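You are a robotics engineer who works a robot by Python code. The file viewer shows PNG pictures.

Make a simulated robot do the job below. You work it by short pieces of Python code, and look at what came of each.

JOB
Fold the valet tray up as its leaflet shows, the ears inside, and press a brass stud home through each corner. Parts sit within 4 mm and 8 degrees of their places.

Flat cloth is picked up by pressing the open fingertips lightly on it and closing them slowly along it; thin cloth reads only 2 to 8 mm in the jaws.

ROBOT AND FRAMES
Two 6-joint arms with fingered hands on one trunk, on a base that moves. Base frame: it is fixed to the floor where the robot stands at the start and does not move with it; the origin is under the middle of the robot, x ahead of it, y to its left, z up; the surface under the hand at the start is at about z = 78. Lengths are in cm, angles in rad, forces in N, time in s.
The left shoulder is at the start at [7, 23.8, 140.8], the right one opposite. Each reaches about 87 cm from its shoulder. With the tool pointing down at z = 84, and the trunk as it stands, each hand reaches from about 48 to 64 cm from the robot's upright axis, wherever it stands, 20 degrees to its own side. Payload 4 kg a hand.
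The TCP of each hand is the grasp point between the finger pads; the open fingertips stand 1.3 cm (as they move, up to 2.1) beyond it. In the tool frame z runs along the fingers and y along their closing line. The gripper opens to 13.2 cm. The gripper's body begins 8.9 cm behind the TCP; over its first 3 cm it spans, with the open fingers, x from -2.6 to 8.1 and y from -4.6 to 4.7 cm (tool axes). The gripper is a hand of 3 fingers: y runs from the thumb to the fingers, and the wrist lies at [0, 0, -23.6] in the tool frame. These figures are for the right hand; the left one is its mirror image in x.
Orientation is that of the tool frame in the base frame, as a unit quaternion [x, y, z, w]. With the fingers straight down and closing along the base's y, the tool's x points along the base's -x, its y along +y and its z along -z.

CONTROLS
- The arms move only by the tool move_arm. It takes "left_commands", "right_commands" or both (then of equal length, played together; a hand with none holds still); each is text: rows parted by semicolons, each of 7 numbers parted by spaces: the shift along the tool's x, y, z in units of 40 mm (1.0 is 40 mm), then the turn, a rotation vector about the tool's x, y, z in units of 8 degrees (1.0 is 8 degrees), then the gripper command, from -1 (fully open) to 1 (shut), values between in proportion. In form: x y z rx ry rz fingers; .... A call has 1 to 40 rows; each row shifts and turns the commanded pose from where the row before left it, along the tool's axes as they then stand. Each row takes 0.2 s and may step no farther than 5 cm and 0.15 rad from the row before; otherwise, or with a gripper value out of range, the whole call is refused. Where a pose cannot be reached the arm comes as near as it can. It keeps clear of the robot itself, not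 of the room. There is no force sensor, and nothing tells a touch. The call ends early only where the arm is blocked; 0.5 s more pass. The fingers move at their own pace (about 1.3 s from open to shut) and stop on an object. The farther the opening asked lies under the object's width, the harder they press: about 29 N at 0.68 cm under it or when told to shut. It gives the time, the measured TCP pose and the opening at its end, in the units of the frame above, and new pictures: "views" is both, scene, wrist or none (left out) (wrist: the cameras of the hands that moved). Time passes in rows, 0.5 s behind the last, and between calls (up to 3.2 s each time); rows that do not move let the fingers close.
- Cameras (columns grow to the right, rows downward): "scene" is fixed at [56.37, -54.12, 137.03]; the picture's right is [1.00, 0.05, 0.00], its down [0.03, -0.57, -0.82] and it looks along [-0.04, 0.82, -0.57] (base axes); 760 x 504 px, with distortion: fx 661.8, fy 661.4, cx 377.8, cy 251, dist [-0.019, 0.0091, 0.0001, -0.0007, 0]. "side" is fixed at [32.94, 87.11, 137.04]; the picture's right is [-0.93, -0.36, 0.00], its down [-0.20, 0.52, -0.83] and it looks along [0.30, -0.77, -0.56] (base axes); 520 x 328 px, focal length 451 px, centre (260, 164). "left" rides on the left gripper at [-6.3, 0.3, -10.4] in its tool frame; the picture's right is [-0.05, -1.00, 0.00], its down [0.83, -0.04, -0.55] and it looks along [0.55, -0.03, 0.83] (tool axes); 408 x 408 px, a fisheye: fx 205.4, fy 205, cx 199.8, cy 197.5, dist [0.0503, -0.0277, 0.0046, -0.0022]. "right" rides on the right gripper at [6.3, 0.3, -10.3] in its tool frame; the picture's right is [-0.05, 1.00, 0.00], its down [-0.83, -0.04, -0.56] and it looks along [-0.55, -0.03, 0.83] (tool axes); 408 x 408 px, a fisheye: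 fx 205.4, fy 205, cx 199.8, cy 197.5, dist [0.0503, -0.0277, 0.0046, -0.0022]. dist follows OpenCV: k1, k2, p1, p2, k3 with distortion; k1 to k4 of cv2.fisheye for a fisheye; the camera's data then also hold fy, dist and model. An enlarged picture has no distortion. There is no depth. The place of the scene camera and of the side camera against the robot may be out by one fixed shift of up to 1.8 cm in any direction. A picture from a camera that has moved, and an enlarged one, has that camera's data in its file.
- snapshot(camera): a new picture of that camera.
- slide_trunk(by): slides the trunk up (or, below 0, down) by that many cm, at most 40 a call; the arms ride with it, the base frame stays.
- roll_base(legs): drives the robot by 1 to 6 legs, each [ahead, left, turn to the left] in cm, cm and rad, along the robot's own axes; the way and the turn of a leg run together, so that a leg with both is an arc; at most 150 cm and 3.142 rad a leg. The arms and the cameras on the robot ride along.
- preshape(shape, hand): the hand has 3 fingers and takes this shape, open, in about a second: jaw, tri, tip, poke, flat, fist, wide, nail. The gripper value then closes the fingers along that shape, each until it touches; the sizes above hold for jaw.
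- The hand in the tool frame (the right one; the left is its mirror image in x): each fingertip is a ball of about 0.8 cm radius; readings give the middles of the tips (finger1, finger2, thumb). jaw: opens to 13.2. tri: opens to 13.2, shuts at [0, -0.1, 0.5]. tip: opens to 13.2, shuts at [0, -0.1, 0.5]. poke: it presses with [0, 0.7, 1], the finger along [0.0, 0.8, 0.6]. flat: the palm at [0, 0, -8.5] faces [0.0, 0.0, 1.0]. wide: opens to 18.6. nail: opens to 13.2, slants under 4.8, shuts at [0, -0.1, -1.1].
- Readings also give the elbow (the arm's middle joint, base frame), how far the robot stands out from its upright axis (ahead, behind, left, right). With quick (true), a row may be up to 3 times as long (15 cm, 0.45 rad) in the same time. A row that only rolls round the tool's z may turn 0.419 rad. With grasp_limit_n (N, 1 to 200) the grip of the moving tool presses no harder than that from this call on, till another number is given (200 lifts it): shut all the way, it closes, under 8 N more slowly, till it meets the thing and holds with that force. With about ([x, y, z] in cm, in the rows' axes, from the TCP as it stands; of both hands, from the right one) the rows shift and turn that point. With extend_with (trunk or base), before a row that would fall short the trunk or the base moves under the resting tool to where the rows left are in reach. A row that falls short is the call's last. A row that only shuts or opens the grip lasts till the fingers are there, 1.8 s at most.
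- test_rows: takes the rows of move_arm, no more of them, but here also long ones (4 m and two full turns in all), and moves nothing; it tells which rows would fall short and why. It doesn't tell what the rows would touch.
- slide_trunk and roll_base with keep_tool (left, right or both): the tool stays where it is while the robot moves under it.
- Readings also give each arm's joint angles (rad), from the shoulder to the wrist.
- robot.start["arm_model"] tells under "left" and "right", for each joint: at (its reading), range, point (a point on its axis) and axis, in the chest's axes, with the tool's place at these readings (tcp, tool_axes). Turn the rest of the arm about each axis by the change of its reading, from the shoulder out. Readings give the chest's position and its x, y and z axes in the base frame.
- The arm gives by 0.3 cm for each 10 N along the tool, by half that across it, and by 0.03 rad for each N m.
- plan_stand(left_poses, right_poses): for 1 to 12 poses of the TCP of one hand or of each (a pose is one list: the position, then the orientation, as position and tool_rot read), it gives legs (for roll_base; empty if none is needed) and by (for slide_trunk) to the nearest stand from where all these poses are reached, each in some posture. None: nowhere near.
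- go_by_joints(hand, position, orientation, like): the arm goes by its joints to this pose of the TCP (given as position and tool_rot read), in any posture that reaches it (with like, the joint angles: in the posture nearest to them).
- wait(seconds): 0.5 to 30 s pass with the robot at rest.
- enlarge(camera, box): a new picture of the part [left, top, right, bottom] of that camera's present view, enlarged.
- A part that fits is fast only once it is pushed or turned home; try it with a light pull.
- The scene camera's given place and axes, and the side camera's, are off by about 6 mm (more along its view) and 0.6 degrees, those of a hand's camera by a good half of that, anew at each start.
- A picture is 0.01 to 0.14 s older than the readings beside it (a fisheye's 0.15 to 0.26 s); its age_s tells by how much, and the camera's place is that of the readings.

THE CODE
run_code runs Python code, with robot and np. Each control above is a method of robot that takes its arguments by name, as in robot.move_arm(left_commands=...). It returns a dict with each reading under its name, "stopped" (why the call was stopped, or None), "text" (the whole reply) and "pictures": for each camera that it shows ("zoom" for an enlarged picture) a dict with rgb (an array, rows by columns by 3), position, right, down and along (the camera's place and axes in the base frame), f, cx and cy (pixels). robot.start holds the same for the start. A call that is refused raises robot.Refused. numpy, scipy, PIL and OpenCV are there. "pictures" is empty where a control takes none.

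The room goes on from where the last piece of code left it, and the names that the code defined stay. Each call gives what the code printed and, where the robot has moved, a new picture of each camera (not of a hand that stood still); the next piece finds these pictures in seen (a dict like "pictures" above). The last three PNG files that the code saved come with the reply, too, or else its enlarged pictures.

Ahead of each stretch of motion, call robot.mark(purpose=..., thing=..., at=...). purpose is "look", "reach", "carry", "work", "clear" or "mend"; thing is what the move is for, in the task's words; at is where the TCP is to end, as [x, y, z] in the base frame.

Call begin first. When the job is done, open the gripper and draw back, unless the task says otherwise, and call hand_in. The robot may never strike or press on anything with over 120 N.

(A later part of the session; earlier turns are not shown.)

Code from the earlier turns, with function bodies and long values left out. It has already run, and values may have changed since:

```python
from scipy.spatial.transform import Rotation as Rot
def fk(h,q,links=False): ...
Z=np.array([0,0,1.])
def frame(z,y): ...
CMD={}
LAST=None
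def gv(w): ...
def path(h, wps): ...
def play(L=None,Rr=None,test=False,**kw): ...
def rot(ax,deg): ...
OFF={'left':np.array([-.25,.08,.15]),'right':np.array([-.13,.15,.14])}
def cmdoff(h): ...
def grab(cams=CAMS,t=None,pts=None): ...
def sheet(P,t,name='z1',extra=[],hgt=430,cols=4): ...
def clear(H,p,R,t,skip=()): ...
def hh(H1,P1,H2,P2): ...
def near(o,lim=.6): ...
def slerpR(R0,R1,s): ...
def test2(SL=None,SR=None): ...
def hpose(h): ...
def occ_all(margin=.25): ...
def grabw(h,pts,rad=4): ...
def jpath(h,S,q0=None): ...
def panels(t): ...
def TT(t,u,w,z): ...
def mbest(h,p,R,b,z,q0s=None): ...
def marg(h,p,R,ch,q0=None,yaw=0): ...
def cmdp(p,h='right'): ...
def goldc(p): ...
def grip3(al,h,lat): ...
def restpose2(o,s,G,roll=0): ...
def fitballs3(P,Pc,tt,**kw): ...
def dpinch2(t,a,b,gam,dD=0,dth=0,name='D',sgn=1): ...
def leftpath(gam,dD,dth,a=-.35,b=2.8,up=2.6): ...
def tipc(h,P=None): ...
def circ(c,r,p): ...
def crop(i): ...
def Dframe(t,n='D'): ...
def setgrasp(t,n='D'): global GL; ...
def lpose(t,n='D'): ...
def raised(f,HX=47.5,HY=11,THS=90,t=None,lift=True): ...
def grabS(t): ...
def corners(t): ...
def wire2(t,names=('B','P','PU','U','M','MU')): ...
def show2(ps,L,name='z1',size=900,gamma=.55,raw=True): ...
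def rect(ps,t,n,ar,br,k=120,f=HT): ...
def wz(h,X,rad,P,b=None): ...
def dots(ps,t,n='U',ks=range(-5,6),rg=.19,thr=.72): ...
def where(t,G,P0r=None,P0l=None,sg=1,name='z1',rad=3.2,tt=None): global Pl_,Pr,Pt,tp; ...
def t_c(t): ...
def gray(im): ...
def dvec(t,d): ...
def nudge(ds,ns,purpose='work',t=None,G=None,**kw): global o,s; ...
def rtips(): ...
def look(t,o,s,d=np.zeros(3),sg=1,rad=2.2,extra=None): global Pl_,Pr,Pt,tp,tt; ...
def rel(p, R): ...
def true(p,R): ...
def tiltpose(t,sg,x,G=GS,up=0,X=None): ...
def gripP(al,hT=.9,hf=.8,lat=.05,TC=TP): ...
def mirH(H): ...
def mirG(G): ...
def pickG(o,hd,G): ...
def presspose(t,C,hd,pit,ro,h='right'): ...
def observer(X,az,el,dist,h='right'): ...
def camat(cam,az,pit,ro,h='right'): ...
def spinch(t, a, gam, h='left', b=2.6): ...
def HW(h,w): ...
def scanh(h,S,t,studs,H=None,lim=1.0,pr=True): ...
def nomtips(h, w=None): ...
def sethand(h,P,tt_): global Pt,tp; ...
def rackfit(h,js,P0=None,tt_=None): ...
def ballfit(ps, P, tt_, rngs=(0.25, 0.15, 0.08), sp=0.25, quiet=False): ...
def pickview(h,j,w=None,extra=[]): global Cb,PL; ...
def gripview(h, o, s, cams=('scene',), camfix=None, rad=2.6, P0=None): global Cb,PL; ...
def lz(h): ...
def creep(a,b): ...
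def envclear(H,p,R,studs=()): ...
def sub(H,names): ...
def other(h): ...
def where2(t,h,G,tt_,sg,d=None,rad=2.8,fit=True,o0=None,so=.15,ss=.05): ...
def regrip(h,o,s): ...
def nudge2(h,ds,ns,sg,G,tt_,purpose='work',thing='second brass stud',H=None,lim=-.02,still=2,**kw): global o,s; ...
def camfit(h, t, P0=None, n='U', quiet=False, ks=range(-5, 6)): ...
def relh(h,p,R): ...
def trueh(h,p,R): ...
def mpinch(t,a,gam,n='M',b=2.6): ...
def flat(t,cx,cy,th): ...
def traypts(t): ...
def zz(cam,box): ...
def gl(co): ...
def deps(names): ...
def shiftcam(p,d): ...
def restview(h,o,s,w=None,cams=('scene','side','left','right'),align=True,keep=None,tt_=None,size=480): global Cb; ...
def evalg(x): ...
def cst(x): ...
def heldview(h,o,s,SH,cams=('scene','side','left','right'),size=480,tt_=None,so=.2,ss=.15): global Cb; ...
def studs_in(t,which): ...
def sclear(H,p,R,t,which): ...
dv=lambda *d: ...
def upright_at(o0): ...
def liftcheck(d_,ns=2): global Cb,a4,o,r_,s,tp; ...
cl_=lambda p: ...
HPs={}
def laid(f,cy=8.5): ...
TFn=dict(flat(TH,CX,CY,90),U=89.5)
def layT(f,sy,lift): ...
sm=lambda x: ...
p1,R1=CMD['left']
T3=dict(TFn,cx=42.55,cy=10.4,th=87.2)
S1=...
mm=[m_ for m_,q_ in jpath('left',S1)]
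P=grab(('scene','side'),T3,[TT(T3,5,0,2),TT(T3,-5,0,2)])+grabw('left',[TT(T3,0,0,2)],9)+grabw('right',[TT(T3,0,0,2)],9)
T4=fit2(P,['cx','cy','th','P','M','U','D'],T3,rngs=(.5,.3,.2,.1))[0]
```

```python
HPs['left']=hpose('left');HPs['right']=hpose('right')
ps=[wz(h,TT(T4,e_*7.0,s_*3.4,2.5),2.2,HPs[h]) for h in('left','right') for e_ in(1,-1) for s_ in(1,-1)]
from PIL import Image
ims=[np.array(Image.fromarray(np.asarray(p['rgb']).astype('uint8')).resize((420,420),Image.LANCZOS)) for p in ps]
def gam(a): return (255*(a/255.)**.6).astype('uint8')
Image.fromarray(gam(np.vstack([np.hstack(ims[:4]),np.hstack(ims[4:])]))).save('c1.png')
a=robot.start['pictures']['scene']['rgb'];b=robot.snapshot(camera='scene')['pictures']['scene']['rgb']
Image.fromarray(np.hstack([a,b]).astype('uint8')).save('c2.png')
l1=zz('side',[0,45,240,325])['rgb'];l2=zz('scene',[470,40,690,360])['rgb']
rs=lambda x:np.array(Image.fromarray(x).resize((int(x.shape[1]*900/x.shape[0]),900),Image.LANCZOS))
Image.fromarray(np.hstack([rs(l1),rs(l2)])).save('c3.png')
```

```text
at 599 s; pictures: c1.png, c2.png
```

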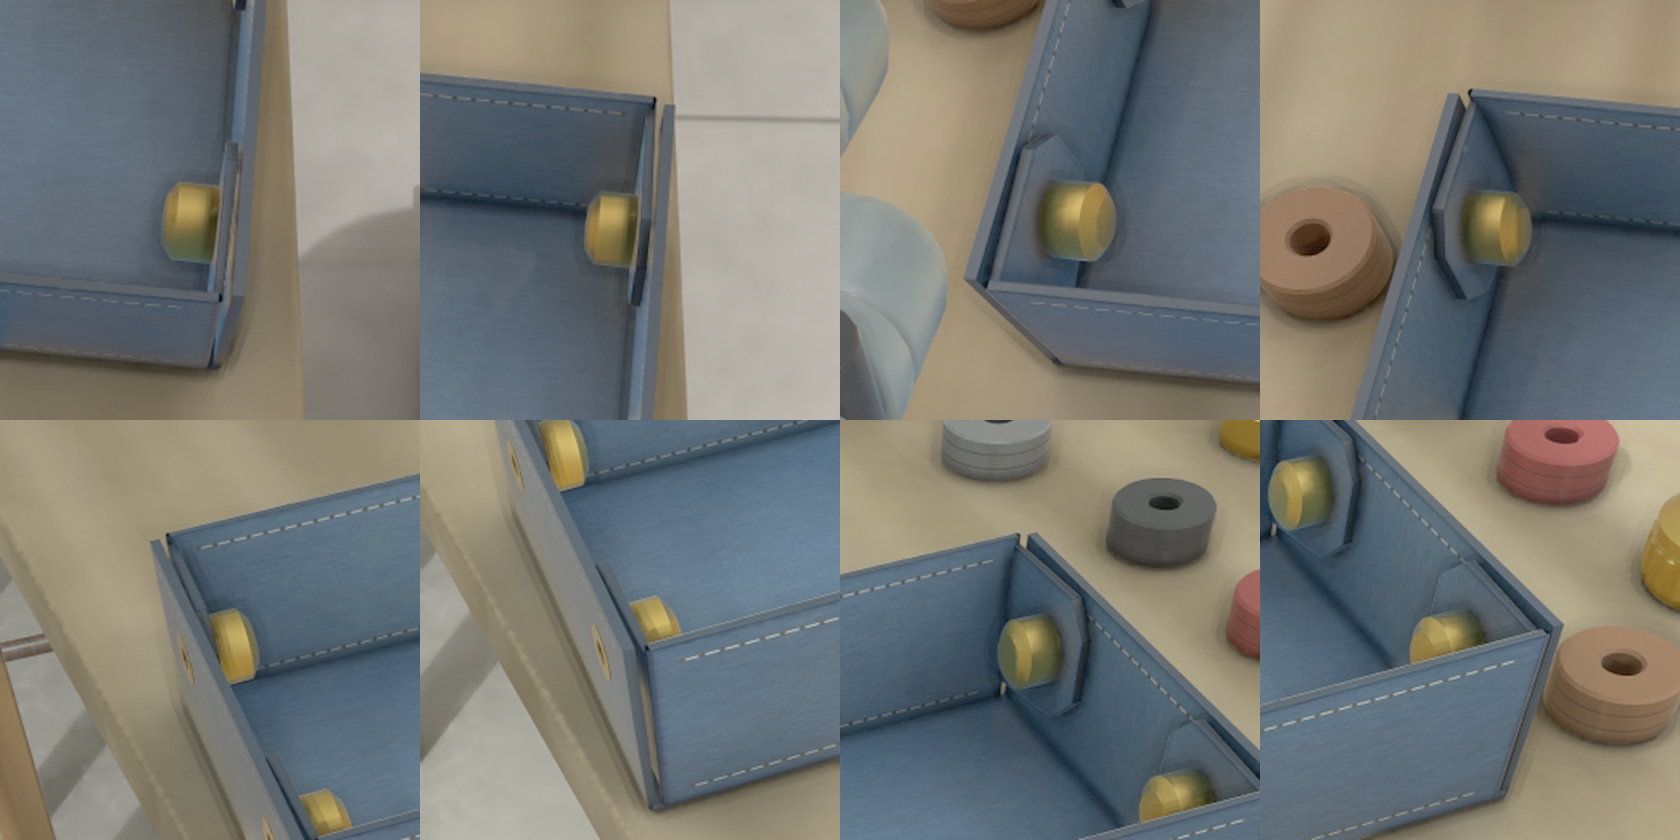

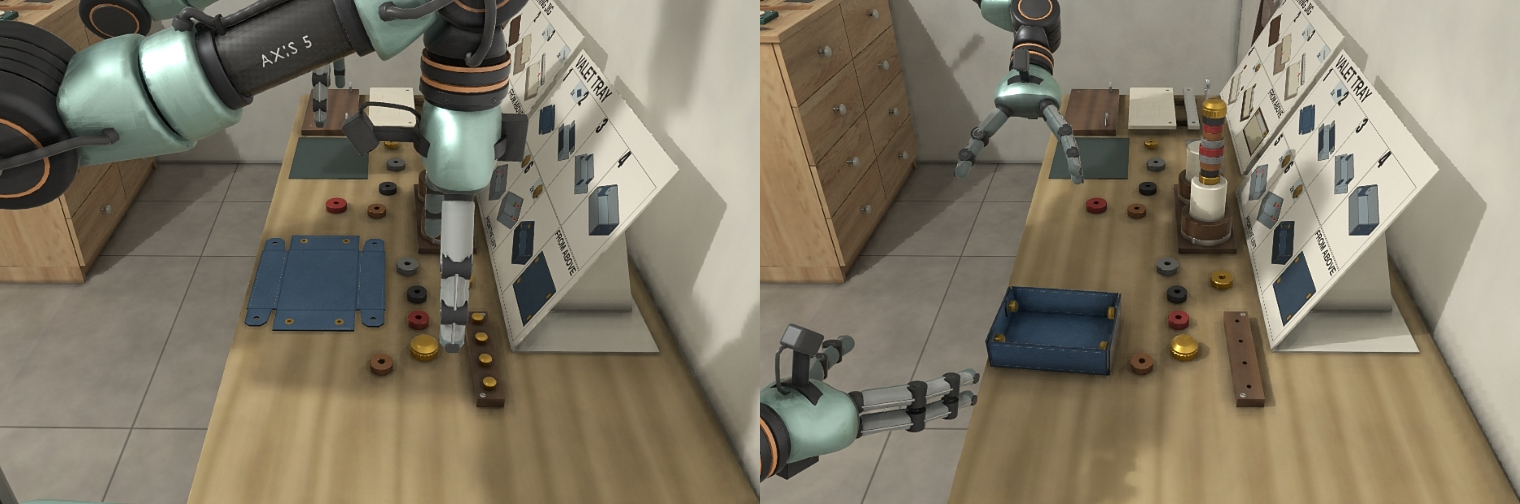

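```python
T4.update(D=87.5);TE=dict(T4,cx=43.66,cy=24.28,th=2.6)
b0=np.array(LAST['robot x, y, heading']);p0,R0=CMD['left'];print(LAST['left_joint angles'],R0.round(2))
def wallpinch(t,name,a,b,gam):
    o,e1,e2,nn=panels(t)[name];c_,u_,w_,z_=panels(t)['B']
    z=-z_*np.cos(np.radians(gam))-u_*np.sin(np.radians(gam));R=frame(z,w_*np.sign(w_@(TT(t,0,1,0)-TT(t,0,0,0))))
    return o+a*e1+b*e2-.5*z,R
for name in('P','M'):
  for gam_ in(15,30,45,57):
    out=[];q=LAST['left_joint angles']
    for k_ in(0,.5,1):
        t=dict(T4,**{a:T4[a]+(TE[a]-T4[a])*k_ for a in('cx','cy','th')});p,R=wallpinch(t,name,0,2.8,gam_);m,q=mbest('left',p,R,b0,124.6,[q,[.1,0,0,1.4,0,-1.,0]]);out.append((p.round(1),m,q))
    print(name,gam_,out[0][0],out[-1][0],[o_[1] for o_ in out],out[0][2],out[-1][2],round(np.degrees(Rot.from_matrix(wallpinch(T4,name,0,2.8,gam_)[1]@R0.T).magnitude())),near(clear(HW('left',2.),p,R,t),1.2),near(envclear(HW('left',2.),p,R,[]),5))
```

```text
[-0.417, 1.573, 0.0, 1.869, 2.555, -0.965, -0.113] [[ 0.01  1.    0.01]
 [ 0.56  0.   -0.83]
 [-0.83  0.01 -0.56]]
P 15 [42.7 16.  81.4] [49.3 24.7 81.4] [0.21, 0.3, 0.2] [ 0.06  0.09  0.    1.97  0.07 -1.77  1.69] [ 0.38  0.47  0.    1.41  0.71 -1.77  0.17] 95 {'P': (0.93, 'f+1ball')} {'wash': (2.74, 'f-1mid'), 'table': (1.6, 'f-1nail')}
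P 30 [42.6 16.  81.4] [49.3 24.8 81.4] [0.26, 0.67, 0.32] [-0.15  0.08  0.    2.11  0.02 -1.44  1.7 ] [ 0.37  0.57  0.    1.27  1.06 -1.66  0.08] 90 {'P': (0.92, 'f+1ball')} {'wash': (2.39, 'f-1mid'), 'table': (1.3, 'f-1nail')}
P 45 [42.5 16.  81.3] [49.2 24.9 81.3] [0.24, 0.7, 0.36] [-0.34  0.06  0.    2.14 -0.04 -1.03  1.72] [ 0.39  0.61  0.    1.06  1.34 -1.62 -0.09] 88 {'P': (0.91, 'f+1ball'), 'table': (1.11, 'f-1nail')} {'wash': (2.08, 'f-1mid'), 'table': (1.11, 'f-1nail')}
P 57 [42.4 16.  81.2] [49.2 25.  81.2] [0.22, 0.78, 0.32] [-0.45  0.04  0.    2.1  -0.12 -0.67  1.76] [ 0.47  0.6   0.    0.79  1.5  -1.66 -0.29] 87 {'P': (0.9, 'f+1ball'), 'table': (1.04, 'f-1nail')} {'wash': (1.78, 'f-1mid'), 'table': (1.04, 'f-1nail')}
M 15 [42.2  4.9 81.4] [38.1 24.2 81.4] [-0.2, 0.18, 0.29] [ 0.07 -0.37  0.    1.9  -0.39 -1.69  1.54] [-0.02  0.68  0.    1.87  0.95 -1.68  0.42] 95 {'M': (0.94, 'f-1ball')} {'table': (1.6, 'f-1nail')}
M 30 [42.   4.9 81.4] [38.1 24.3 81.4] [-0.32, 0.38, 0.54] [-0.12 -0.4   0.    2.03 -0.34 -1.36  1.48] [-0.09  0.84  0.    1.75  1.33 -1.44  0.29] 90 {'B': (1.1, 'f-1nail'), 'M': (0.94, 'f-1ball')} {'table': (1.3, 'f-1nail')}
M 45 [41.9  4.9 81.3] [38.1 24.4 81.3] [-0.39, 0.39, 0.62] [-0.32 -0.4   0.    2.07 -0.23 -0.95  1.41] [-0.12  0.86  0.    1.57  1.66 -1.36  0.05] 88 {'B': (0.91, 'f-1nail'), 'M': (0.93, 'f-1ball'), 'table': (1.11, 'f-1nail')} {'table': (1.11, 'f-1nail')}
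M 57 [41.9  4.9 81.2] [38.1 24.4 81.2] [-0.37, 0.47, 0.56] [-0.43 -0.4   0.    2.03 -0.14 -0.58  1.34] [-0.08  0.82  0.    1.38  1.85 -1.42 -0.15] 87 {'B': (0.84, 'f-1nail'), 'M': (0.93, 'f-1ball'), 'MU': (1.07, 'f-1prox'), 'U': (0.9, 'f-1prox'), 'table': (1.04, 'f-1nail')} {'table': (1.04, 'f-1nail')}
at 599 s; pictures: none, as the robot has not moved
```

```python
OFF['left']=np.array([-.5,-.3,.15])
pW,RW=wallpinch(T4,'P',0,2.8,38);g24=gv(2.4);pcW=cmdp(pW,'left')
SL=path('left',[(11,pcW+[-.6,.2,5.5],RW,g24),(4,pcW+[0,0,.6],RW,g24),(2,pcW,RW,g24)])
w,m=scanh('left',SL,T4,[],lim=1.3)
if w>.8 and m>.05 and test2(SL,None):
    robot.mark(purpose='reach',thing='long wall of the valet tray',at=[float(v) for v in pW.round(1)])
    r=play(SL+[(pcW,RW,gv(1.)),(pcW,RW,1),(pcW,RW,1)],None,grasp_limit_n=22);print(cmdoff('left'))
    OCC=occ_all();P=grab(('scene','side'),T4,[TT(T4,5,0,2),TT(T4,-5,0,2)])+grabw('left',[TT(T4,0,2,2)],9)+grabw('right',[TT(T4,0,0,2)],9)
    T5=fit2(P,['cx','cy','th','P'],T4,rngs=(.5,.3,.2,.1))[0];sheet(P,T5,hgt=500,cols=3)
```

```text
12 {'P': (1.23, 'f-1ball')}
13 {'P': (1.13, 'f-1ball')}
14 {'P': (1.09, 'f+1ball')}
15 {'P': (1.1, 'f+1ball')}
16 {'P': (1.11, 'f+1ball'), 'table': (1.19, 'f-1nail')}
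least clearance 1.09 margin -0.12
at 599 s; pictures: none, as the robot has not moved
```

```python
for (p,R,g),mq in zip(SL,jpath('left',SL)): print((p+OFF['left']).round(1),mq)
print(test2(SL,None))
print([j['range'] for j in robot.start['arm_model']['left']['joints']] if 'joints' in robot.start['arm_model']['left'] else robot.start['arm_model']['left'])
```

```text
[37.8 20.3 96.9] (-0.04, array([-0.44,  1.57,  0.  ,  1.91,  2.52, -0.84,  0.  ]))
[38.4 19.7 96. ] (-0.09, array([-0.46,  1.57,  0.  ,  1.96,  2.45, -0.7 ,  0.15]))
[39.  19.  95.1] (-0.12, array([-0.49,  1.57,  0.  ,  2.03,  2.3 , -0.55,  0.38]))
[39.5 18.5 94.2] (-0.12, array([-0.52,  1.57,  0.  ,  2.11,  2.  , -0.4 ,  0.75]))
[39.9 18.  93.2] (-0.06, array([-0.55,  1.57,  0.  ,  2.2 ,  1.45, -0.31,  1.38]))
[40.4 17.5 92.2] (0.22, array([-0.46,  1.32,  0.  ,  2.26,  1.05, -0.56,  1.71]))
[40.8 17.1 91.2] (0.18, array([-0.36,  1.01,  0.  ,  2.3 ,  0.84, -0.87,  1.76]))
[41.1 16.8 90.1] (0.16, array([-0.3 ,  0.75,  0.  ,  2.32,  0.64, -1.1 ,  1.78]))
[41.4 16.5 89. ] (0.15, array([-0.26,  0.5 ,  0.  ,  2.33,  0.43, -1.27,  1.76]))
[41.7 16.3 87.9] (0.17, array([-0.23,  0.27,  0.  ,  2.32,  0.21, -1.38,  1.73]))
[41.9 16.2 86.8] (0.2, array([-0.21,  0.07,  0.  ,  2.29, -0.01, -1.42,  1.7 ]))
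[42.2 16.1 85.5] (0.23, array([-0.22,  0.06,  0.  ,  2.25, -0.02, -1.38,  1.7 ]))
[42.4 16.  84.1] (0.23, array([-0.23,  0.06,  0.  ,  2.21, -0.02, -1.33,  1.69]))
[42.5 16.  82.8] (0.23, array([-0.24,  0.05,  0.  ,  2.17, -0.03, -1.28,  1.69]))
[42.5 16.  81.9] (0.22, array([-0.24,  0.05,  0.  ,  2.15, -0.03, -1.25,  1.69]))
[42.5 16.  81.5] (0.22, array([-0.25,  0.05,  0.  ,  2.14, -0.03, -1.24,  1.69]))
[42.5 16.  81.3] (0.22, array([-0.25,  0.05,  0.  ,  2.14, -0.03, -1.23,  1.69]))
left hand would fall short: row 1, 2, 3, 4, 5, 6, 7, 8, 9, 10, 11 (row 1: the arm can't take that pose from this posture; short by 1.1 cm and 0.14 rad; another posture of the arm reaches the last pose; with extend_with the robot looks for a place from which the rows are in reach)
left fingertips at the last pose, as now bent (base frame): [[43.9, 23.3, 81.7], [42.0, 23.4, 80.2], [42.4, 8.5, 81.0]]
False
{'at': [0.16179, 0.54751, 0.0, 1.89543, 0.60196, -2.00434, 1.75475], 'range': [[-1.15192, 2.96706], [-0.40143, 2.56563], [0.0, 0.0], [0.03491, 2.51327], [-2.86234, 2.86234], [-2.00713, 2.00713], [-3.00197, 3.00197]], 'point': [[6.62, 16.64, 0.08], [6.62, 23.62, 0.09], [7.96, 28.64, -8.01], [14.05, 40.34, -26.41], [24.38, 40.13, -24.36], [43.48, 36.56, -15.27], [43.5, 36.57, -20.77]], 'axis': [[0.0, -1.0, -0.001], [0.9865, -0.0002, 0.1637], [0.0, 0.0, 0.0], [0.0852, -0.8533, -0.5144], [-0.8904, 0.1665, -0.4237], [-0.183, -0.9831, -0.0018], [-0.0043, -0.001, 1.0]], 'slides': [False, False, False, False, False, False, False], 'tcp': [43.58, 36.59, -38.91], 'tool_axes': [[-1.0, 0.0001, -0.0043], [0.0001, 1.0, 0.001], [0.0043, 0.001, -1.0]]}
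at 599 s; pictures: scene, side
```

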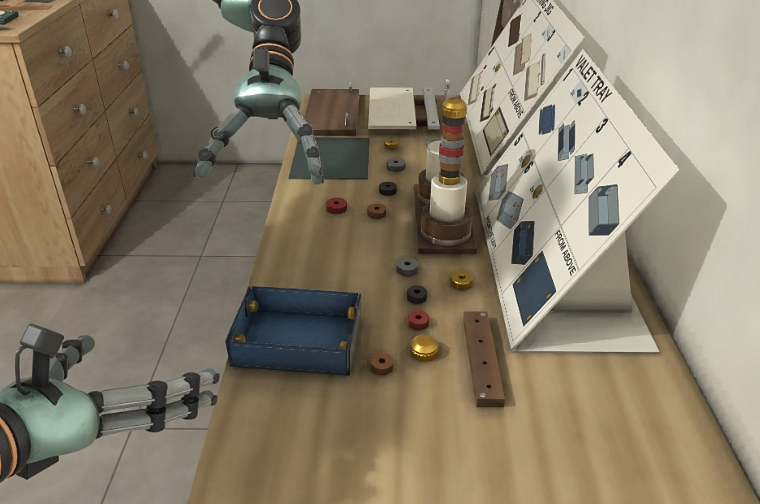

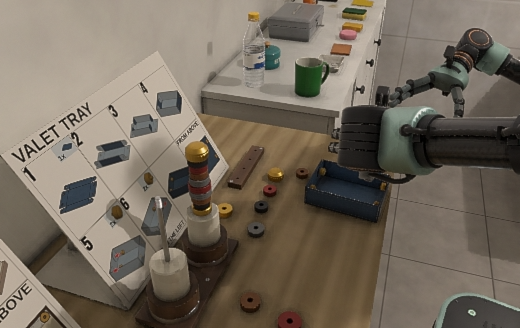

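```python
p0,R0=CMD['left'];p1=pcW+[-.6,.2,5.5]
w0=p0-23.6*R0[:,2];w1=p1-23.6*RW[:,2];n=13
v=np.minimum(np.minimum(np.arange(1,n+1)/2.,(n+1.5-np.arange(1,n+1))/2.),1);s_=np.cumsum(v)/v.sum()
SA=[]
for x in s_:
    R=slerpR(R0,RW,x);wr=w0+(w1-w0)*x+np.array([1.5,0,0])*np.sin(np.pi*x);SA.append((wr+23.6*R[:,2],R,-1+(g24+1)*min(1,x*1.15)))
SA+=[(pcW+[-.6*k_/5.5,.2*k_/5.5,k_],RW,g24) for k_ in(4.2,2.8,1.5,.6,.15,0)]
for (p,R,g),mq in zip(SA,jpath('left',SA)): print((p+OFF['left']).round(1),mq)
w,m=scanh('left',SA,T4,[],lim=2.5);print(test2(SA,None))
```

```text
[38.1 20.3 97.3] (-0.03, array([-0.58,  1.79,  0.  ,  1.88,  2.86, -0.81, -0.31]))
[39.7 18.9 96.4] (-0.07, array([-0.59,  1.8 ,  0.  ,  1.94,  2.86, -0.63, -0.22]))
[41.3 17.7 95.5] (-0.12, array([-0.6 ,  1.82,  0.  ,  2.01,  2.86, -0.45, -0.12]))
[42.6 16.9 94.6] (-0.19, array([-0.63,  1.85,  0.  ,  2.07,  2.86, -0.28, -0.03]))
[43.8 16.2 93.7] (-0.26, array([-0.65,  1.89,  0.  ,  2.12,  2.86, -0.12,  0.08]))
[44.6 15.8 92.7] (0.26, array([-0.86,  2.26,  0.  ,  2.08,  1.67,  0.31,  1.57]))
[45.2 15.5 91.8] (0.18, array([-0.9 ,  2.36,  0.  ,  2.12,  2.11,  0.4 ,  1.3 ]))
[45.4 15.4 90.9] (0.07, array([-0.94,  2.46,  0.  ,  2.15,  2.4 ,  0.51,  1.19]))
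[45.3 15.5 90. ] (-0.04, array([-0.97,  2.57,  0.  ,  2.19,  2.6 ,  0.62,  1.18]))
[44.8 15.6 89.1] (-0.16, array([-0.99,  2.57,  0.  ,  2.22,  2.7 ,  0.68,  1.17]))
[44.1 15.8 88.2] (-0.27, array([-1.01,  2.57,  0.  ,  2.25,  2.79,  0.73,  1.18]))
[43.  16.  87.4] (-0.37, array([-1.03,  2.57,  0.  ,  2.28,  2.86,  0.79,  1.2 ]))
[41.9 16.2 86.8] (-0.47, array([-1.07,  2.57,  0.  ,  2.29,  2.86,  0.85,  1.26]))
[42.1 16.1 85.5] (-0.49, array([-1.09,  2.57,  0.  ,  2.27,  2.86,  0.83,  1.26]))
[42.2 16.1 84.1] (-0.53, array([-1.12,  2.57,  0.  ,  2.25,  2.85,  0.82,  1.27]))
[42.4 16.  82.8] (-0.56, array([-1.15,  2.57,  0.  ,  2.21,  2.81,  0.82,  1.3 ]))
[42.5 16.  81.9] (-0.6, array([-1.15,  2.57,  0.  ,  2.2 ,  2.8 ,  0.79,  1.31]))
[42.5 16.  81.5] (-0.61, array([-1.15,  2.57,  0.  ,  2.19,  2.8 ,  0.77,  1.32]))
[42.5 16.  81.3] (-0.62, array([-1.15,  2.57,  0.  ,  2.19,  2.8 ,  0.77,  1.32]))
13 {'P': (2.11, 'f-1ball')}
14 {'P': (1.29, 'f-1ball')}
15 {'P': (1.16, 'f-1ball')}
16 {'B': (2.42, 'Tnail'), 'P': (1.11, 'f+1ball'), 'table': (1.79, 'f-1nail')}
17 {'B': (1.97, 'Tnail'), 'P': (1.11, 'f+1ball'), 'table': (1.34, 'f-1nail')}
18 {'B': (1.82, 'Tnail'), 'P': (1.11, 'f+1ball'), 'table': (1.19, 'f-1nail')}
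least clearance 1.11 margin -0.62
True
at 599 s; pictures: scene, side
```

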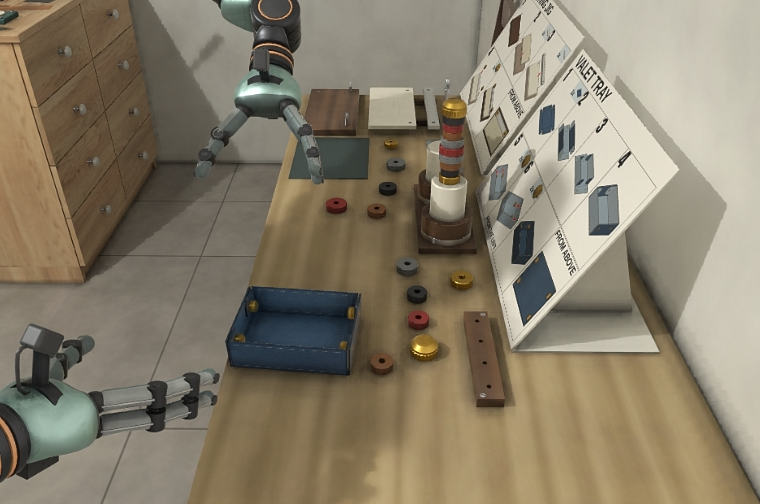

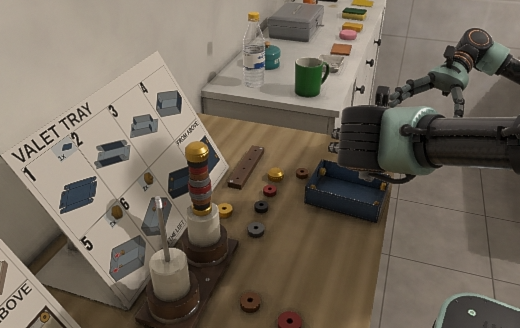

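```python
p1=pcW+[-.8,.2,7.5];ch=np.array(LAST['chest position']);Cz=rot(Z,np.degrees(b0[2]))
m1,q1=marg('left',p1+OFF['left'],RW,ch,np.array([-.21,.07,0,2.29,0,-1.42,1.7]),b0[2]);print(m1,q1.round(2))
q0=np.array(LAST['left_joint angles']);w=9
for x in np.linspace(0,1,11):
    p,R=fk('left',q0+(q1-q0)*x);p=Cz@p+ch;R=Cz@R;H=HW('left',13.2);c=dict(clear(H,p,R,T4));c.update(envclear(H,p,R,[]));o_=hh(H,(p,R),HW('right',13.2),hpose('right'))
    w=min(w,o_[0],*[v[0] for v in c.values()]);print(p.round(1),near(c,6),o_[0])
print(w)
```

```text
0.14956881732320884 [-0.18  0.07  0.    2.33 -0.01 -1.5   1.7 ]
[36.9 20.9 97.8] {} 26.07
[34.2 20.1 94.3] {} 24.55
[32.5 19.2 91. ] {} 23.16
[31.8 18.  88.1] {'P': (3.93, 'f-1ball'), 'PU': (5.04, 'f-1ball'), 'U': (5.3, 'f-1ball')} 21.74
[32.1 16.7 85.8] {'B': (5.4, 'f-1ball'), 'P': (2.01, 'f-1ball'), 'PU': (3.65, 'f-1ball'), 'U': (4.09, 'f-1ball'), 'table': (5.08, 'f-1nail')} 20.23
[33.3 15.5 84.3] {'B': (4.14, 'f-1ball'), 'P': (0.93, 'f+1ball'), 'PU': (3.98, 'f-1ball'), 'U': (4.54, 'f-1ball'), 'table': (3.74, 'f-1ball')} 18.73
[35.1 14.5 83.6] {'B': (3.97, 'f-1ball'), 'P': (0.64, 'f+1ball'), 'PU': (5.19, 'f-1ball'), 'U': (5.39, 'Tball'), 'table': (3.37, 'f-1ball')} 17.44
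[37.2 14.  83.8] {'B': (4.86, 'f-1ball'), 'P': (1.65, 'f+1ball'), 'PU': (4.76, 'Tball'), 'PD': (5.9, 'f+1nail'), 'M': (4.3, 'Tball'), 'MU': (2.98, 'Tball'), 'U': (2.31, 'Tball'), 'table': (3.93, 'f-1ball')} 16.6
[39.3 14.  84.9] {'B': (5.21, 'Tball'), 'P': (3.68, 'f+1ball'), 'PU': (4.8, 'Tball'), 'M': (2.26, 'Tnail'), 'MU': (1.32, 'Tball'), 'U': (1.14, 'Tball'), 'table': (5.22, 'f-1ball')} 16.28
[41.  14.8 86.7] {'M': (3.51, 'Tnail'), 'MU': (4.28, 'Tball'), 'U': (4.52, 'Tball')} 16.89
[41.7 16.2 88.8] {'table': (3.0, 'wrist')} 18.27
0.64
at 599 s; pictures: none, as the robot has not moved
```

```python
jp=jpath('left',SA,[-.35,1.3,0,1.9,2.2,-1.,.2])
for (p,R,g),mq in zip(SA,jp): print((p+OFF['left']).round(1),mq)
if min(m_ for m_,q_ in jp[1:])>.03 and test2(SA,None):
    robot.mark(purpose='reach',thing='long wall of the valet tray',at=[float(v) for v in pW.round(1)])
    r=play(SA+[(pcW,RW,gv(1.)),(pcW,RW,1),(pcW,RW,1)],None,grasp_limit_n=22);print(cmdoff('left'))
    OCC=occ_all();P=grab(('scene','side'),T4,[TT(T4,5,0,2),TT(T4,-5,0,2)])+grabw('left',[TT(T4,0,2,2)],9)+grabw('right',[TT(T4,0,0,2)],9)
    T5=fit2(P,['cx','cy','th','P'],T4,rngs=(.5,.3,.2,.1))[0];sheet(P,T5,hgt=500,cols=3)
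```

```text
[38.1 20.3 97.3] (0.57, array([-0.26,  1.36,  0.  ,  1.88,  2.27, -1.05,  0.14]))
[39.7 18.9 96.4] (0.56, array([-0.21,  1.26,  0.  ,  1.92,  2.08, -1.  ,  0.36]))
[41.3 17.7 95.5] (0.52, array([-0.18,  1.16,  0.  ,  1.96,  1.88, -0.96,  0.57]))
[42.6 16.9 94.6] (0.48, array([-0.15,  1.07,  0.  ,  2.  ,  1.67, -0.95,  0.79]))
[43.8 16.2 93.7] (0.44, array([-0.14,  0.98,  0.  ,  2.04,  1.46, -0.96,  0.99]))
[44.6 15.8 92.7] (0.4, array([-0.13,  0.88,  0.  ,  2.08,  1.25, -1.  ,  1.17]))
[45.2 15.5 91.8] (0.37, array([-0.12,  0.78,  0.  ,  2.12,  1.05, -1.06,  1.33]))
[45.4 15.4 90.9] (0.33, array([-0.12,  0.68,  0.  ,  2.15,  0.86, -1.13,  1.46]))
[45.3 15.5 90. ] (0.3, array([-0.13,  0.57,  0.  ,  2.19,  0.67, -1.2 ,  1.56]))
[44.8 15.6 89.1] (0.27, array([-0.14,  0.45,  0.  ,  2.22,  0.49, -1.28,  1.63]))
[44.1 15.8 88.2] (0.24, array([-0.16,  0.32,  0.  ,  2.25,  0.31, -1.35,  1.68]))
[43.  16.  87.4] (0.21, array([-0.18,  0.18,  0.  ,  2.27,  0.13, -1.4 ,  1.7 ]))
[41.9 16.2 86.8] (0.2, array([-0.21,  0.07,  0.  ,  2.29, -0.01, -1.42,  1.7 ]))
[42.1 16.1 85.5] (0.23, array([-0.22,  0.06,  0.  ,  2.25, -0.02, -1.38,  1.7 ]))
[42.2 16.1 84.1] (0.23, array([-0.23,  0.06,  0.  ,  2.22, -0.02, -1.33,  1.69]))
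[42.4 16.  82.8] (0.23, array([-0.24,  0.05,  0.  ,  2.18, -0.02, -1.28,  1.69]))
[42.5 16.  81.9] (0.22, array([-0.24,  0.05,  0.  ,  2.15, -0.03, -1.25,  1.69]))
[42.5 16.  81.5] (0.22, array([-0.25,  0.05,  0.  ,  2.14, -0.03, -1.24,  1.69]))
[42.5 16.  81.3] (0.22, array([-0.25,  0.05,  0.  ,  2.14, -0.03, -1.23,  1.69]))
t 604.8 stopped None base [-8.08, -3.15, -0.143] chest [-7.77, -3.02, 124.85]
left [42.54 15.97 81.19] err [-0.51 -0.3  -0.  ] rot [-0.3  0.2  0.7] w 0.0 [[-1.25, 0.65, 0.51], [1.18, 0.75, 0.52], [0.04, -0.68, 0.25]] [-0.257, 0.033, 0.0, 2.138, -0.04, -1.222, 1.695]
right [31.1  -9.21 91.62] err [ 0.15 -0.91  0.55] rot [-0.1  0.1  0.2] w 13.1 [[1.22, 7.46, 0.53], [-1.21, 7.37, 0.52], [-0.03, -7.53, 0.38]] [-0.194, -0.068, 0.0, 2.077, 1.108, -1.508, 0.356]
(array([-0.63, -0.3 ,  0.14]), array([ 0.12, -0.  , -0.14]))
{'cx': 42.54, 'cy': 10.31, 'th': 87.23, 'P': 87.63} {'P': 266, 'PU': 63, 'M': 506, 'MU': 19, 'U': 42, 'MD': 69, 'D': 120, 'PD': 56} med res mm 0.13 {'left': [0.18, 0.08, -0.06], 'right': [0.02, -0.2, -0.04], 'scene': [0.02, 0.03, 0.01], 'side': [-0.01, 0.01, -0.04]}
at 605 s; pictures: scene, left, side, z1.png
```

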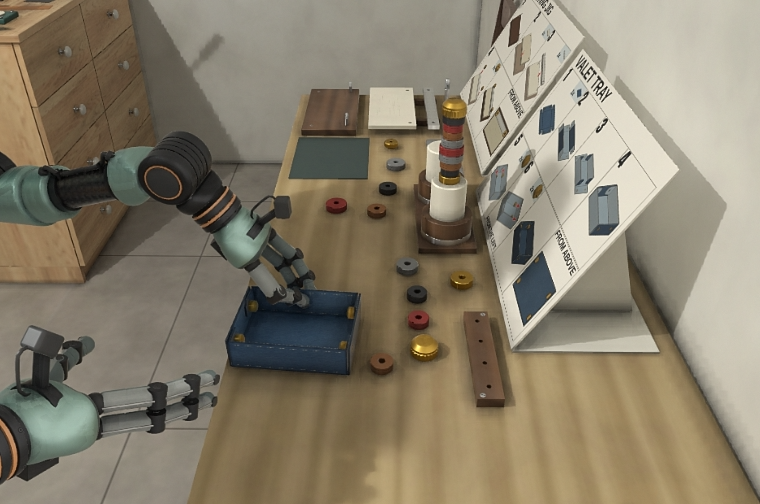

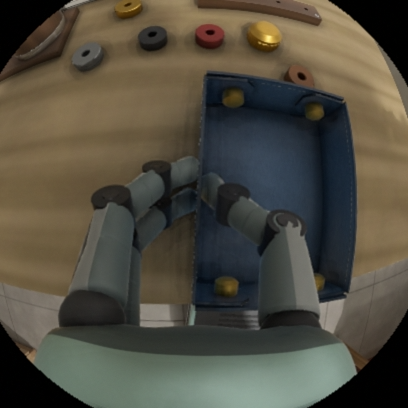

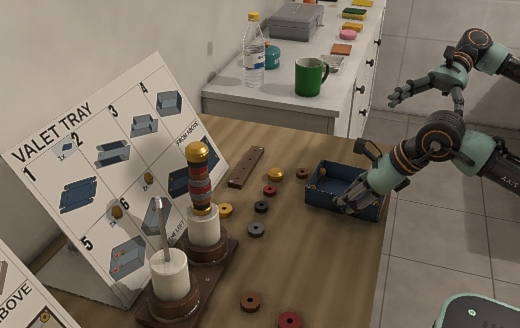

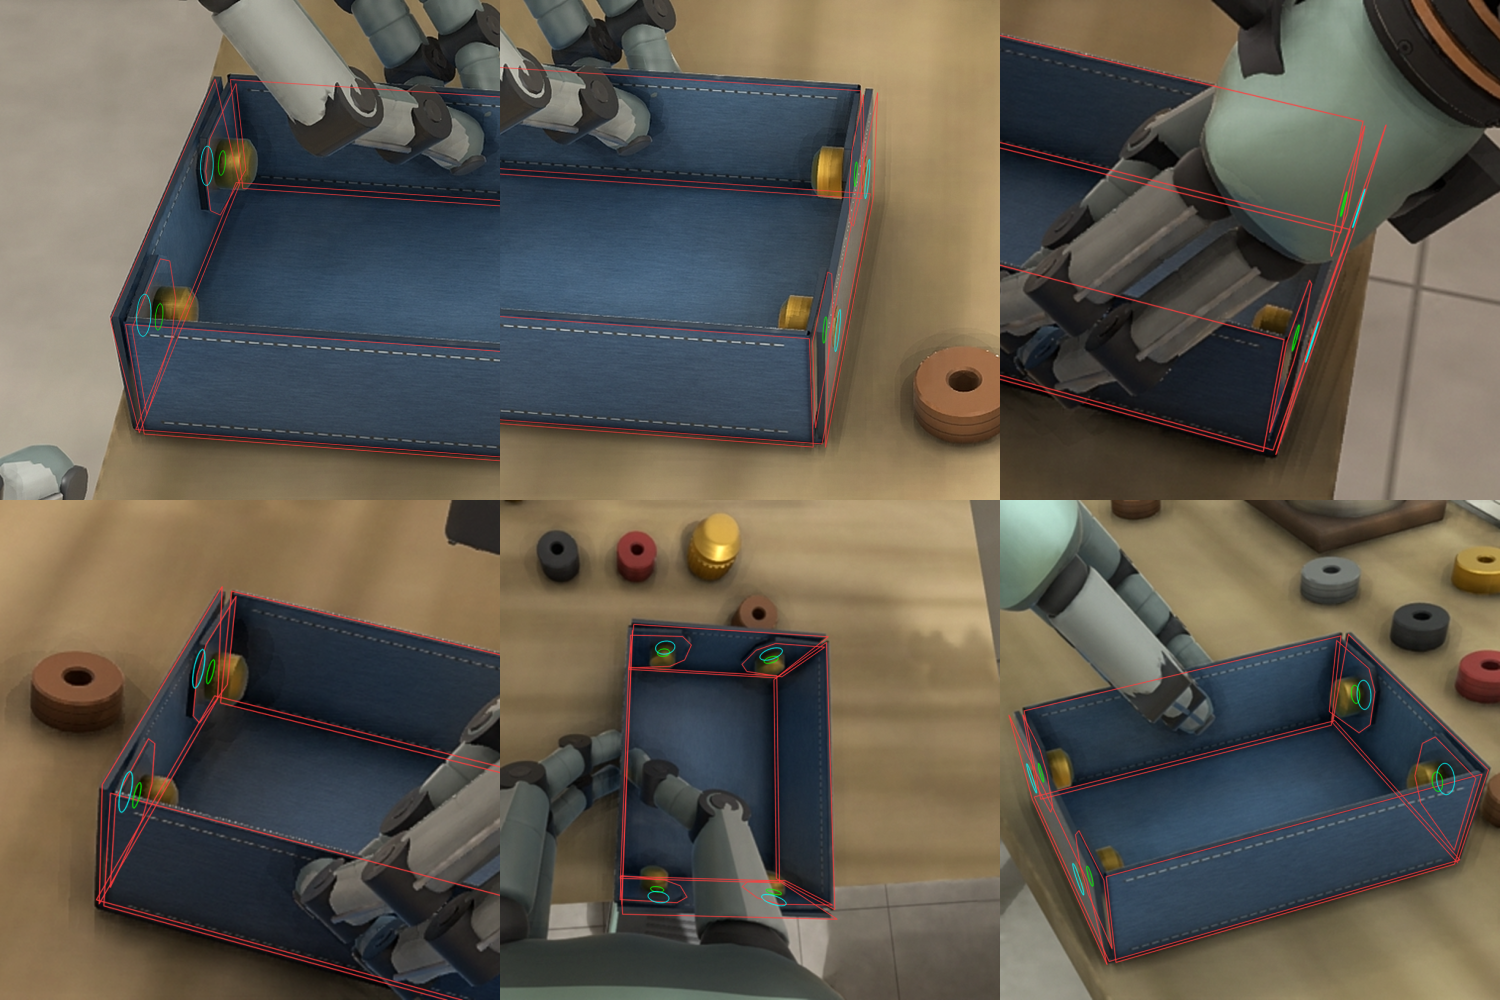

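```python
OFF['left']=np.array([-.57,-.3,.08]);setgrasp(T5,'P');TE=dict(T5,cx=43.66,cy=24.28,th=2.6)
n=15;v=np.minimum(np.minimum(np.arange(1,n+1)/2.5,(n+1-np.arange(1,n+1))/2.5),1);s_=np.cumsum(v)/v.sum()
mid=lambda x,dz:dict(T5,z=78.15+dz,**{a:T5[a]+(TE[a]-T5[a])*x for a in('cx','cy','th')})
Ts=[mid(0,.4),mid(0,1.1)]+[mid(x,1.5+.6*np.sin(np.pi*x)) for x in s_]+[mid(1,.8),mid(1,.25),mid(1,-.05),mid(1,-.1)]
SL=[(cmdp(lpose(t,'P')[0],'left'),lpose(t,'P')[1],1) for t in Ts];wm=9
for (p,R,g),t in zip(SL,Ts):
    e=envclear(HW('left',.3),p+OFF['left'],R,[]);Xt=traypts(t);et=envclear((Xt,np.full(len(Xt),.1),np.array(['tray']*len(Xt))),np.zeros(3),np.eye(3),[]);et.pop('table')
    wm=min(wm,*[x_[0] for x_ in e.values()],*[x_[0] for x_ in et.values()])
mm=[m_ for m_,q_ in jpath('left',SL)];print(wm,mm,near(e,9),near(et,9))
if wm>.9 and min(mm)>.05 and test2(SL,None):
    robot.mark(purpose='carry',thing='valet tray',at=[float(v) for v in (SL[-1][0]+OFF['left']).round(1)])
    r=play(SL,None);print(cmdoff('left'))
    OCC=occ_all();P=grab(('scene','side'),TE,[TT(TE,5,0,2),TT(TE,-5,0,2)])+grabw('left',[TT(TE,0,0,2)],9)+grabw('right',[TT(TE,0,0,2)],9)
    T6=fit2(P,['cx','cy','th'],TE,rngs=(.7,.4,.2,.1))[0];sheet(P,T6,hgt=500,cols=3)
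```

```text
1.0 [0.23, 0.23, 0.3, 0.34, 0.37, 0.41, 0.47, 0.53, 0.6, 0.68, 0.76, 0.72, 0.63, 0.54, 0.44, 0.37, 0.34, 0.35, 0.35, 0.36, 0.36] {'wash': (2.55, 'f-1mid'), 'tower': (6.54, 'wrist'), 'table': (1.0, 'f-1nail')} {'wash': (5.75, 'tray')}
t 609.3 stopped None base [-8.08, -3.15, -0.143] chest [-7.82, -2.9, 124.96]
left [49.09 24.94 81.16] err [-0.77 -0.23  0.07] rot [-0.2  0.4  0.8] w 0.0 [[-1.19, 0.58, 0.43], [1.18, 0.75, 0.52], [0.04, -0.68, 0.25]] [0.36, 0.597, 0.0, 1.192, 1.222, -1.614, 0.017]
right [31.26 -9.33 91.61] err [ 0.31 -1.03  0.54] rot [-0.2  0.1  0.2] w 13.1 [[1.22, 7.46, 0.53], [-1.21, 7.37, 0.52], [-0.03, -7.53, 0.38]] [-0.197, -0.07, 0.0, 2.079, 1.108, -1.508, 0.356]
(array([-0.75, -0.24,  0.13]), array([-0.02,  0.01, -0.06]))
{'cx': 43.56, 'cy': 24.48, 'th': 2.37} {'PU': 67, 'PD': 32, 'MU': 79, 'U': 117, 'D': 396, 'P': 72, 'M': 28, 'MD': 14} med res mm 0.21 {'left': [0.17, 0.2, -0.13], 'right': [-0.06, -0.01, 0.0], 'scene': [-0.01, 0.06, -0.09], 'side': [-0.07, 0.06, -0.01]}
at 609 s; pictures: scene, left, side, z1.png
```

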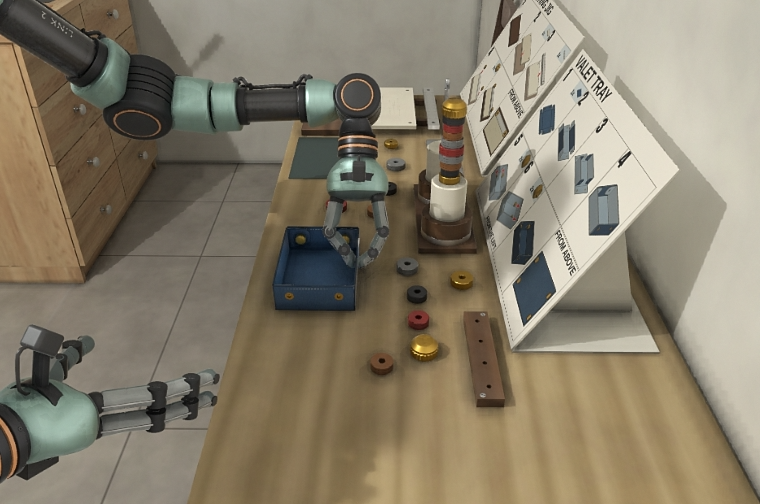

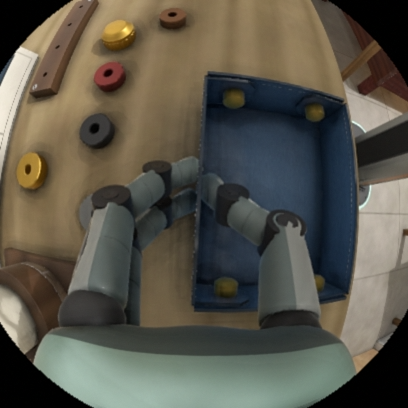

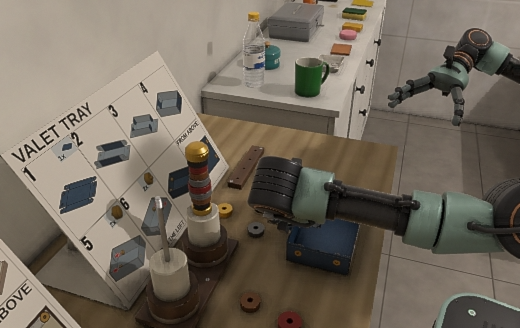

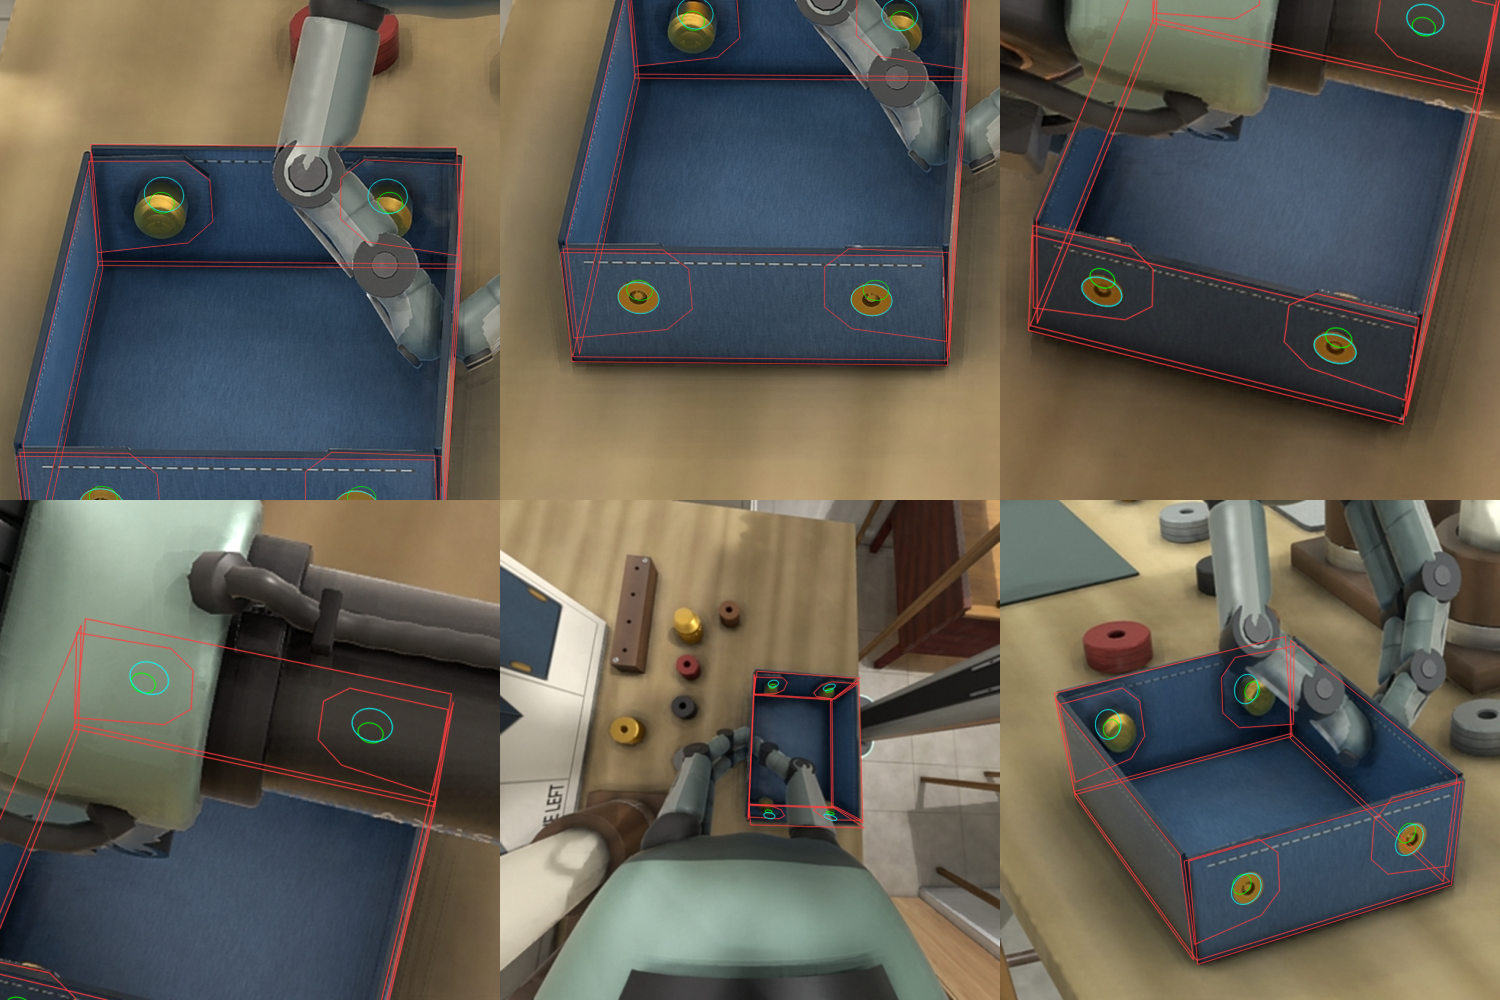

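```python
p1,R1=CMD['left'];OFF['left']=np.array([-.76,-.24,.1])
S1=path('left',[(3,p1,None,gv(1.9)),(1,p1+[0,0,.15],None,gv(1.9)),(4,p1+[0,.1,4.2],None,gv(1.9)),(3,p1+[-2.5,0,9.],rot(Z,10)@R1,gv(4)),(7,p1+[-13,0,14.5],rot(Z,45)@R1,-1),(1,None,None,None)])
w=9
for i,(p,R,g) in enumerate(S1):
    H=HW('left',(1-g)*6.6);P_=(p+OFF['left'],R);c=dict(clear(H,*P_,T6));c.update(envclear(H,*P_,[]));print(i,P_[0].round(1),near(c,2.5))
    if i>1: w=min(w,*[x_[0] for x_ in c.values()])
jp=jpath('left',S1);print(w,[m_ for m_,q_ in jp],jp[-1][1])
if w>.5 and min(m_ for m_,q_ in jp)>.05 and test2(S1):
    robot.mark(purpose='clear',thing='valet tray',at=[float(v) for v in (S1[-1][0]+OFF['left']).round(1)])
    r=play(S1,None)
    OCC=occ_all();P=grab(('scene','side'),T6,[TT(T6,5,0,2),TT(T6,-5,0,2)])+grabw('left',[TT(T6,0,0,2)],9)+grabw('right',[TT(T6,0,0,2)],9)
    T7=fit2(P,['cx','cy','th','P','M','U','D'],T6,rngs=(.4,.2,.1))[0];sheet(P,T7,hgt=500,cols=3)
```

```text
0 [49.1 24.9 81.2] {'B': (1.36, 'f-1ball'), 'P': (0.15, 'f+1ball'), 'table': (1.03, 'f-1nail')}
1 [49.1 24.9 81.2] {'B': (1.56, 'f-1ball'), 'P': (0.5, 'f+1ball'), 'table': (1.03, 'f-1nail'), 'wash': (2.41, 'f-1mid')}
2 [49.1 24.9 81.2] {'B': (1.66, 'Tnail'), 'P': (0.8, 'f+1ball'), 'table': (1.03, 'f-1nail'), 'wash': (2.24, 'f-1mid')}
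3 [49.1 24.9 81.3] {'B': (1.81, 'Tnail'), 'P': (0.8, 'f+1ball'), 'table': (1.18, 'f-1nail'), 'wash': (2.33, 'f-1mid')}
4 [49.1 24.9 81.9] {'B': (2.28, 'f-1ball'), 'P': (0.78, 'f+1ball'), 'table': (1.71, 'f-1nail')}
5 [49.1 25.  82.9] {'P': (0.79, 'f-1ball')}
6 [49.1 25.  84.1] {'P': (0.9, 'f-1ball')}
7 [49.1 25.  85.4] {'P': (1.71, 'f-1ball')}
8 [48.7 25.  86.9] {}
9 [47.7 25.  88.7] {}
10 [46.6 24.9 90.2] {}
11 [45.3 24.9 91.3] {}
12 [43.5 24.9 92.4] {}
13 [41.5 24.9 93.4] {}
14 [39.5 24.9 94.3] {}
15 [37.8 24.9 95.1] {}
16 [36.6 24.9 95.5] {}
17 [36.1 24.9 95.7] {}
18 [36.1 24.9 95.7] {}
0.78 [0.36, 0.36, 0.36, 0.36, 0.35, 0.34, 0.32, 0.31, 0.34, 0.4, 0.48, 0.62, 0.62, -0.07, -0.27, -0.43, -0.54, -0.57, -0.57] [-0.34  1.57  0.    2.29  1.23 -0.85  1.79]
at 609 s; pictures: none, as the robot has not moved
```

```python
for endd,ang in (([-10,-5,14],55),([-10,-7,14],50),([-9,-8,14],45),([-8,-8,14],40)):
    S1=path('left',[(3,p1,None,gv(1.9)),(1,p1+[0,0,.15],None,gv(1.9)),(4,p1+[0,.1,4.2],None,gv(1.9)),(3,p1+[-1.8,-1.2,9.],rot(Z,12)@R1,gv(4)),(7,p1+endd,rot(Z,ang)@R1,-1),(1,None,None,None)])
    w=9
    for i,(p,R,g) in enumerate(S1):
        H=HW('left',(1-g)*6.6);P_=(p+OFF['left'],R);c=dict(clear(H,*P_,T6));c.update(envclear(H,*P_,[]));o_=hh(H,P_,HW('right',13.2),hpose('right'))
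        if i>1: w=min(w,o_[0],*[x_[0] for x_ in c.values()])
    jp=jpath('left',S1);mq=min(m_ for m_,q_ in jp);print(endd,ang,w,mq,jp[-1][1],near(c,10),o_)
    if w>.5 and mq>.05 and jp[-1][1][1]<1.15: break
if w>.5 and mq>.05 and test2(S1):
    robot.mark(purpose='clear',thing='valet tray',at=[float(v) for v in (S1[-1][0]+OFF['left']).round(1)])
    r=play(S1,None)
    OCC=occ_all();P=grab(('scene','side'),T6,[TT(T6,5,0,2),TT(T6,-5,0,2)])+grabw('left',[TT(T6,0,0,2)],9)+grabw('right',[TT(T6,0,0,2)],9)
    T7=fit2(P,['cx','cy','th','P','M','U','D'],T6,rngs=(.4,.2,.1))[0];sheet(P,T7,hgt=500,cols=3)
```

```text
[-10, -5, 14] 55 0.78 -0.11 [-0.44  1.57  0.    2.4   0.82 -0.74  2.27] {'table': (9, ''), 'cap': (9, ''), 'wash': (9, ''), 'tower': (9, ''), 'rack': (9, ''), 'leaf': (9, '')} (20.84, 'Tnail', 'Tball')
[-10, -7, 14] 50 0.78 -0.01 [-0.38  1.42  0.    2.4   0.93 -0.8   2.01] {'table': (7.95, 'Tprox'), 'cap': (9, ''), 'wash': (9, ''), 'tower': (9, ''), 'rack': (9, ''), 'leaf': (9, '')} (19.16, 'Tnail', 'Tball')
[-9, -8, 14] 45 0.78 0.14 [-0.22  1.11  0.    2.34  1.03 -1.06  1.67] {'table': (9, ''), 'cap': (9, ''), 'wash': (9, ''), 'tower': (9, ''), 'rack': (9, ''), 'leaf': (9, '')} (18.89, 'Tnail', 'Tball')
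t 614.6 stopped None base [-8.08, -3.15, -0.143] chest [-7.85, -2.88, 124.96]
left [40.22 16.83 95.38] err [-0.64 -0.34  0.29] rot [-0.5  0.2  0.8] w 13.22 [[-1.2, 7.46, 0.61], [1.2, 7.38, 0.6], [-0.02, -7.54, 0.38]] [-0.211, 1.112, 0.0, 2.351, 1.026, -1.065, 1.689]
right [31.3  -9.33 91.6 ] err [ 0.35 -1.03  0.53] rot [-0.1  0.1  0.2] w 13.1 [[1.22, 7.46, 0.53], [-1.21, 7.37, 0.52], [-0.03, -7.53, 0.38]] [-0.195, -0.068, 0.0, 2.077, 1.108, -1.508, 0.356]
{'cx': 43.57, 'cy': 24.43, 'th': 2.16, 'P': 88.19, 'M': 88.13, 'U': 88.52, 'D': 89.15} {'PU': 96, 'MU': 96, 'U': 133, 'D': 399, 'P': 108, 'PD': 27, 'MD': 30} med res mm 0.16 {'left': [0.01, -0.0, 0.03], 'right': [-0.22, -0.23, 0.04], 'scene': [-0.0, -0.02, 0.02], 'side': [0.0, -0.03, 0.02]}
at 615 s; pictures: scene, left, side, z1.png
```

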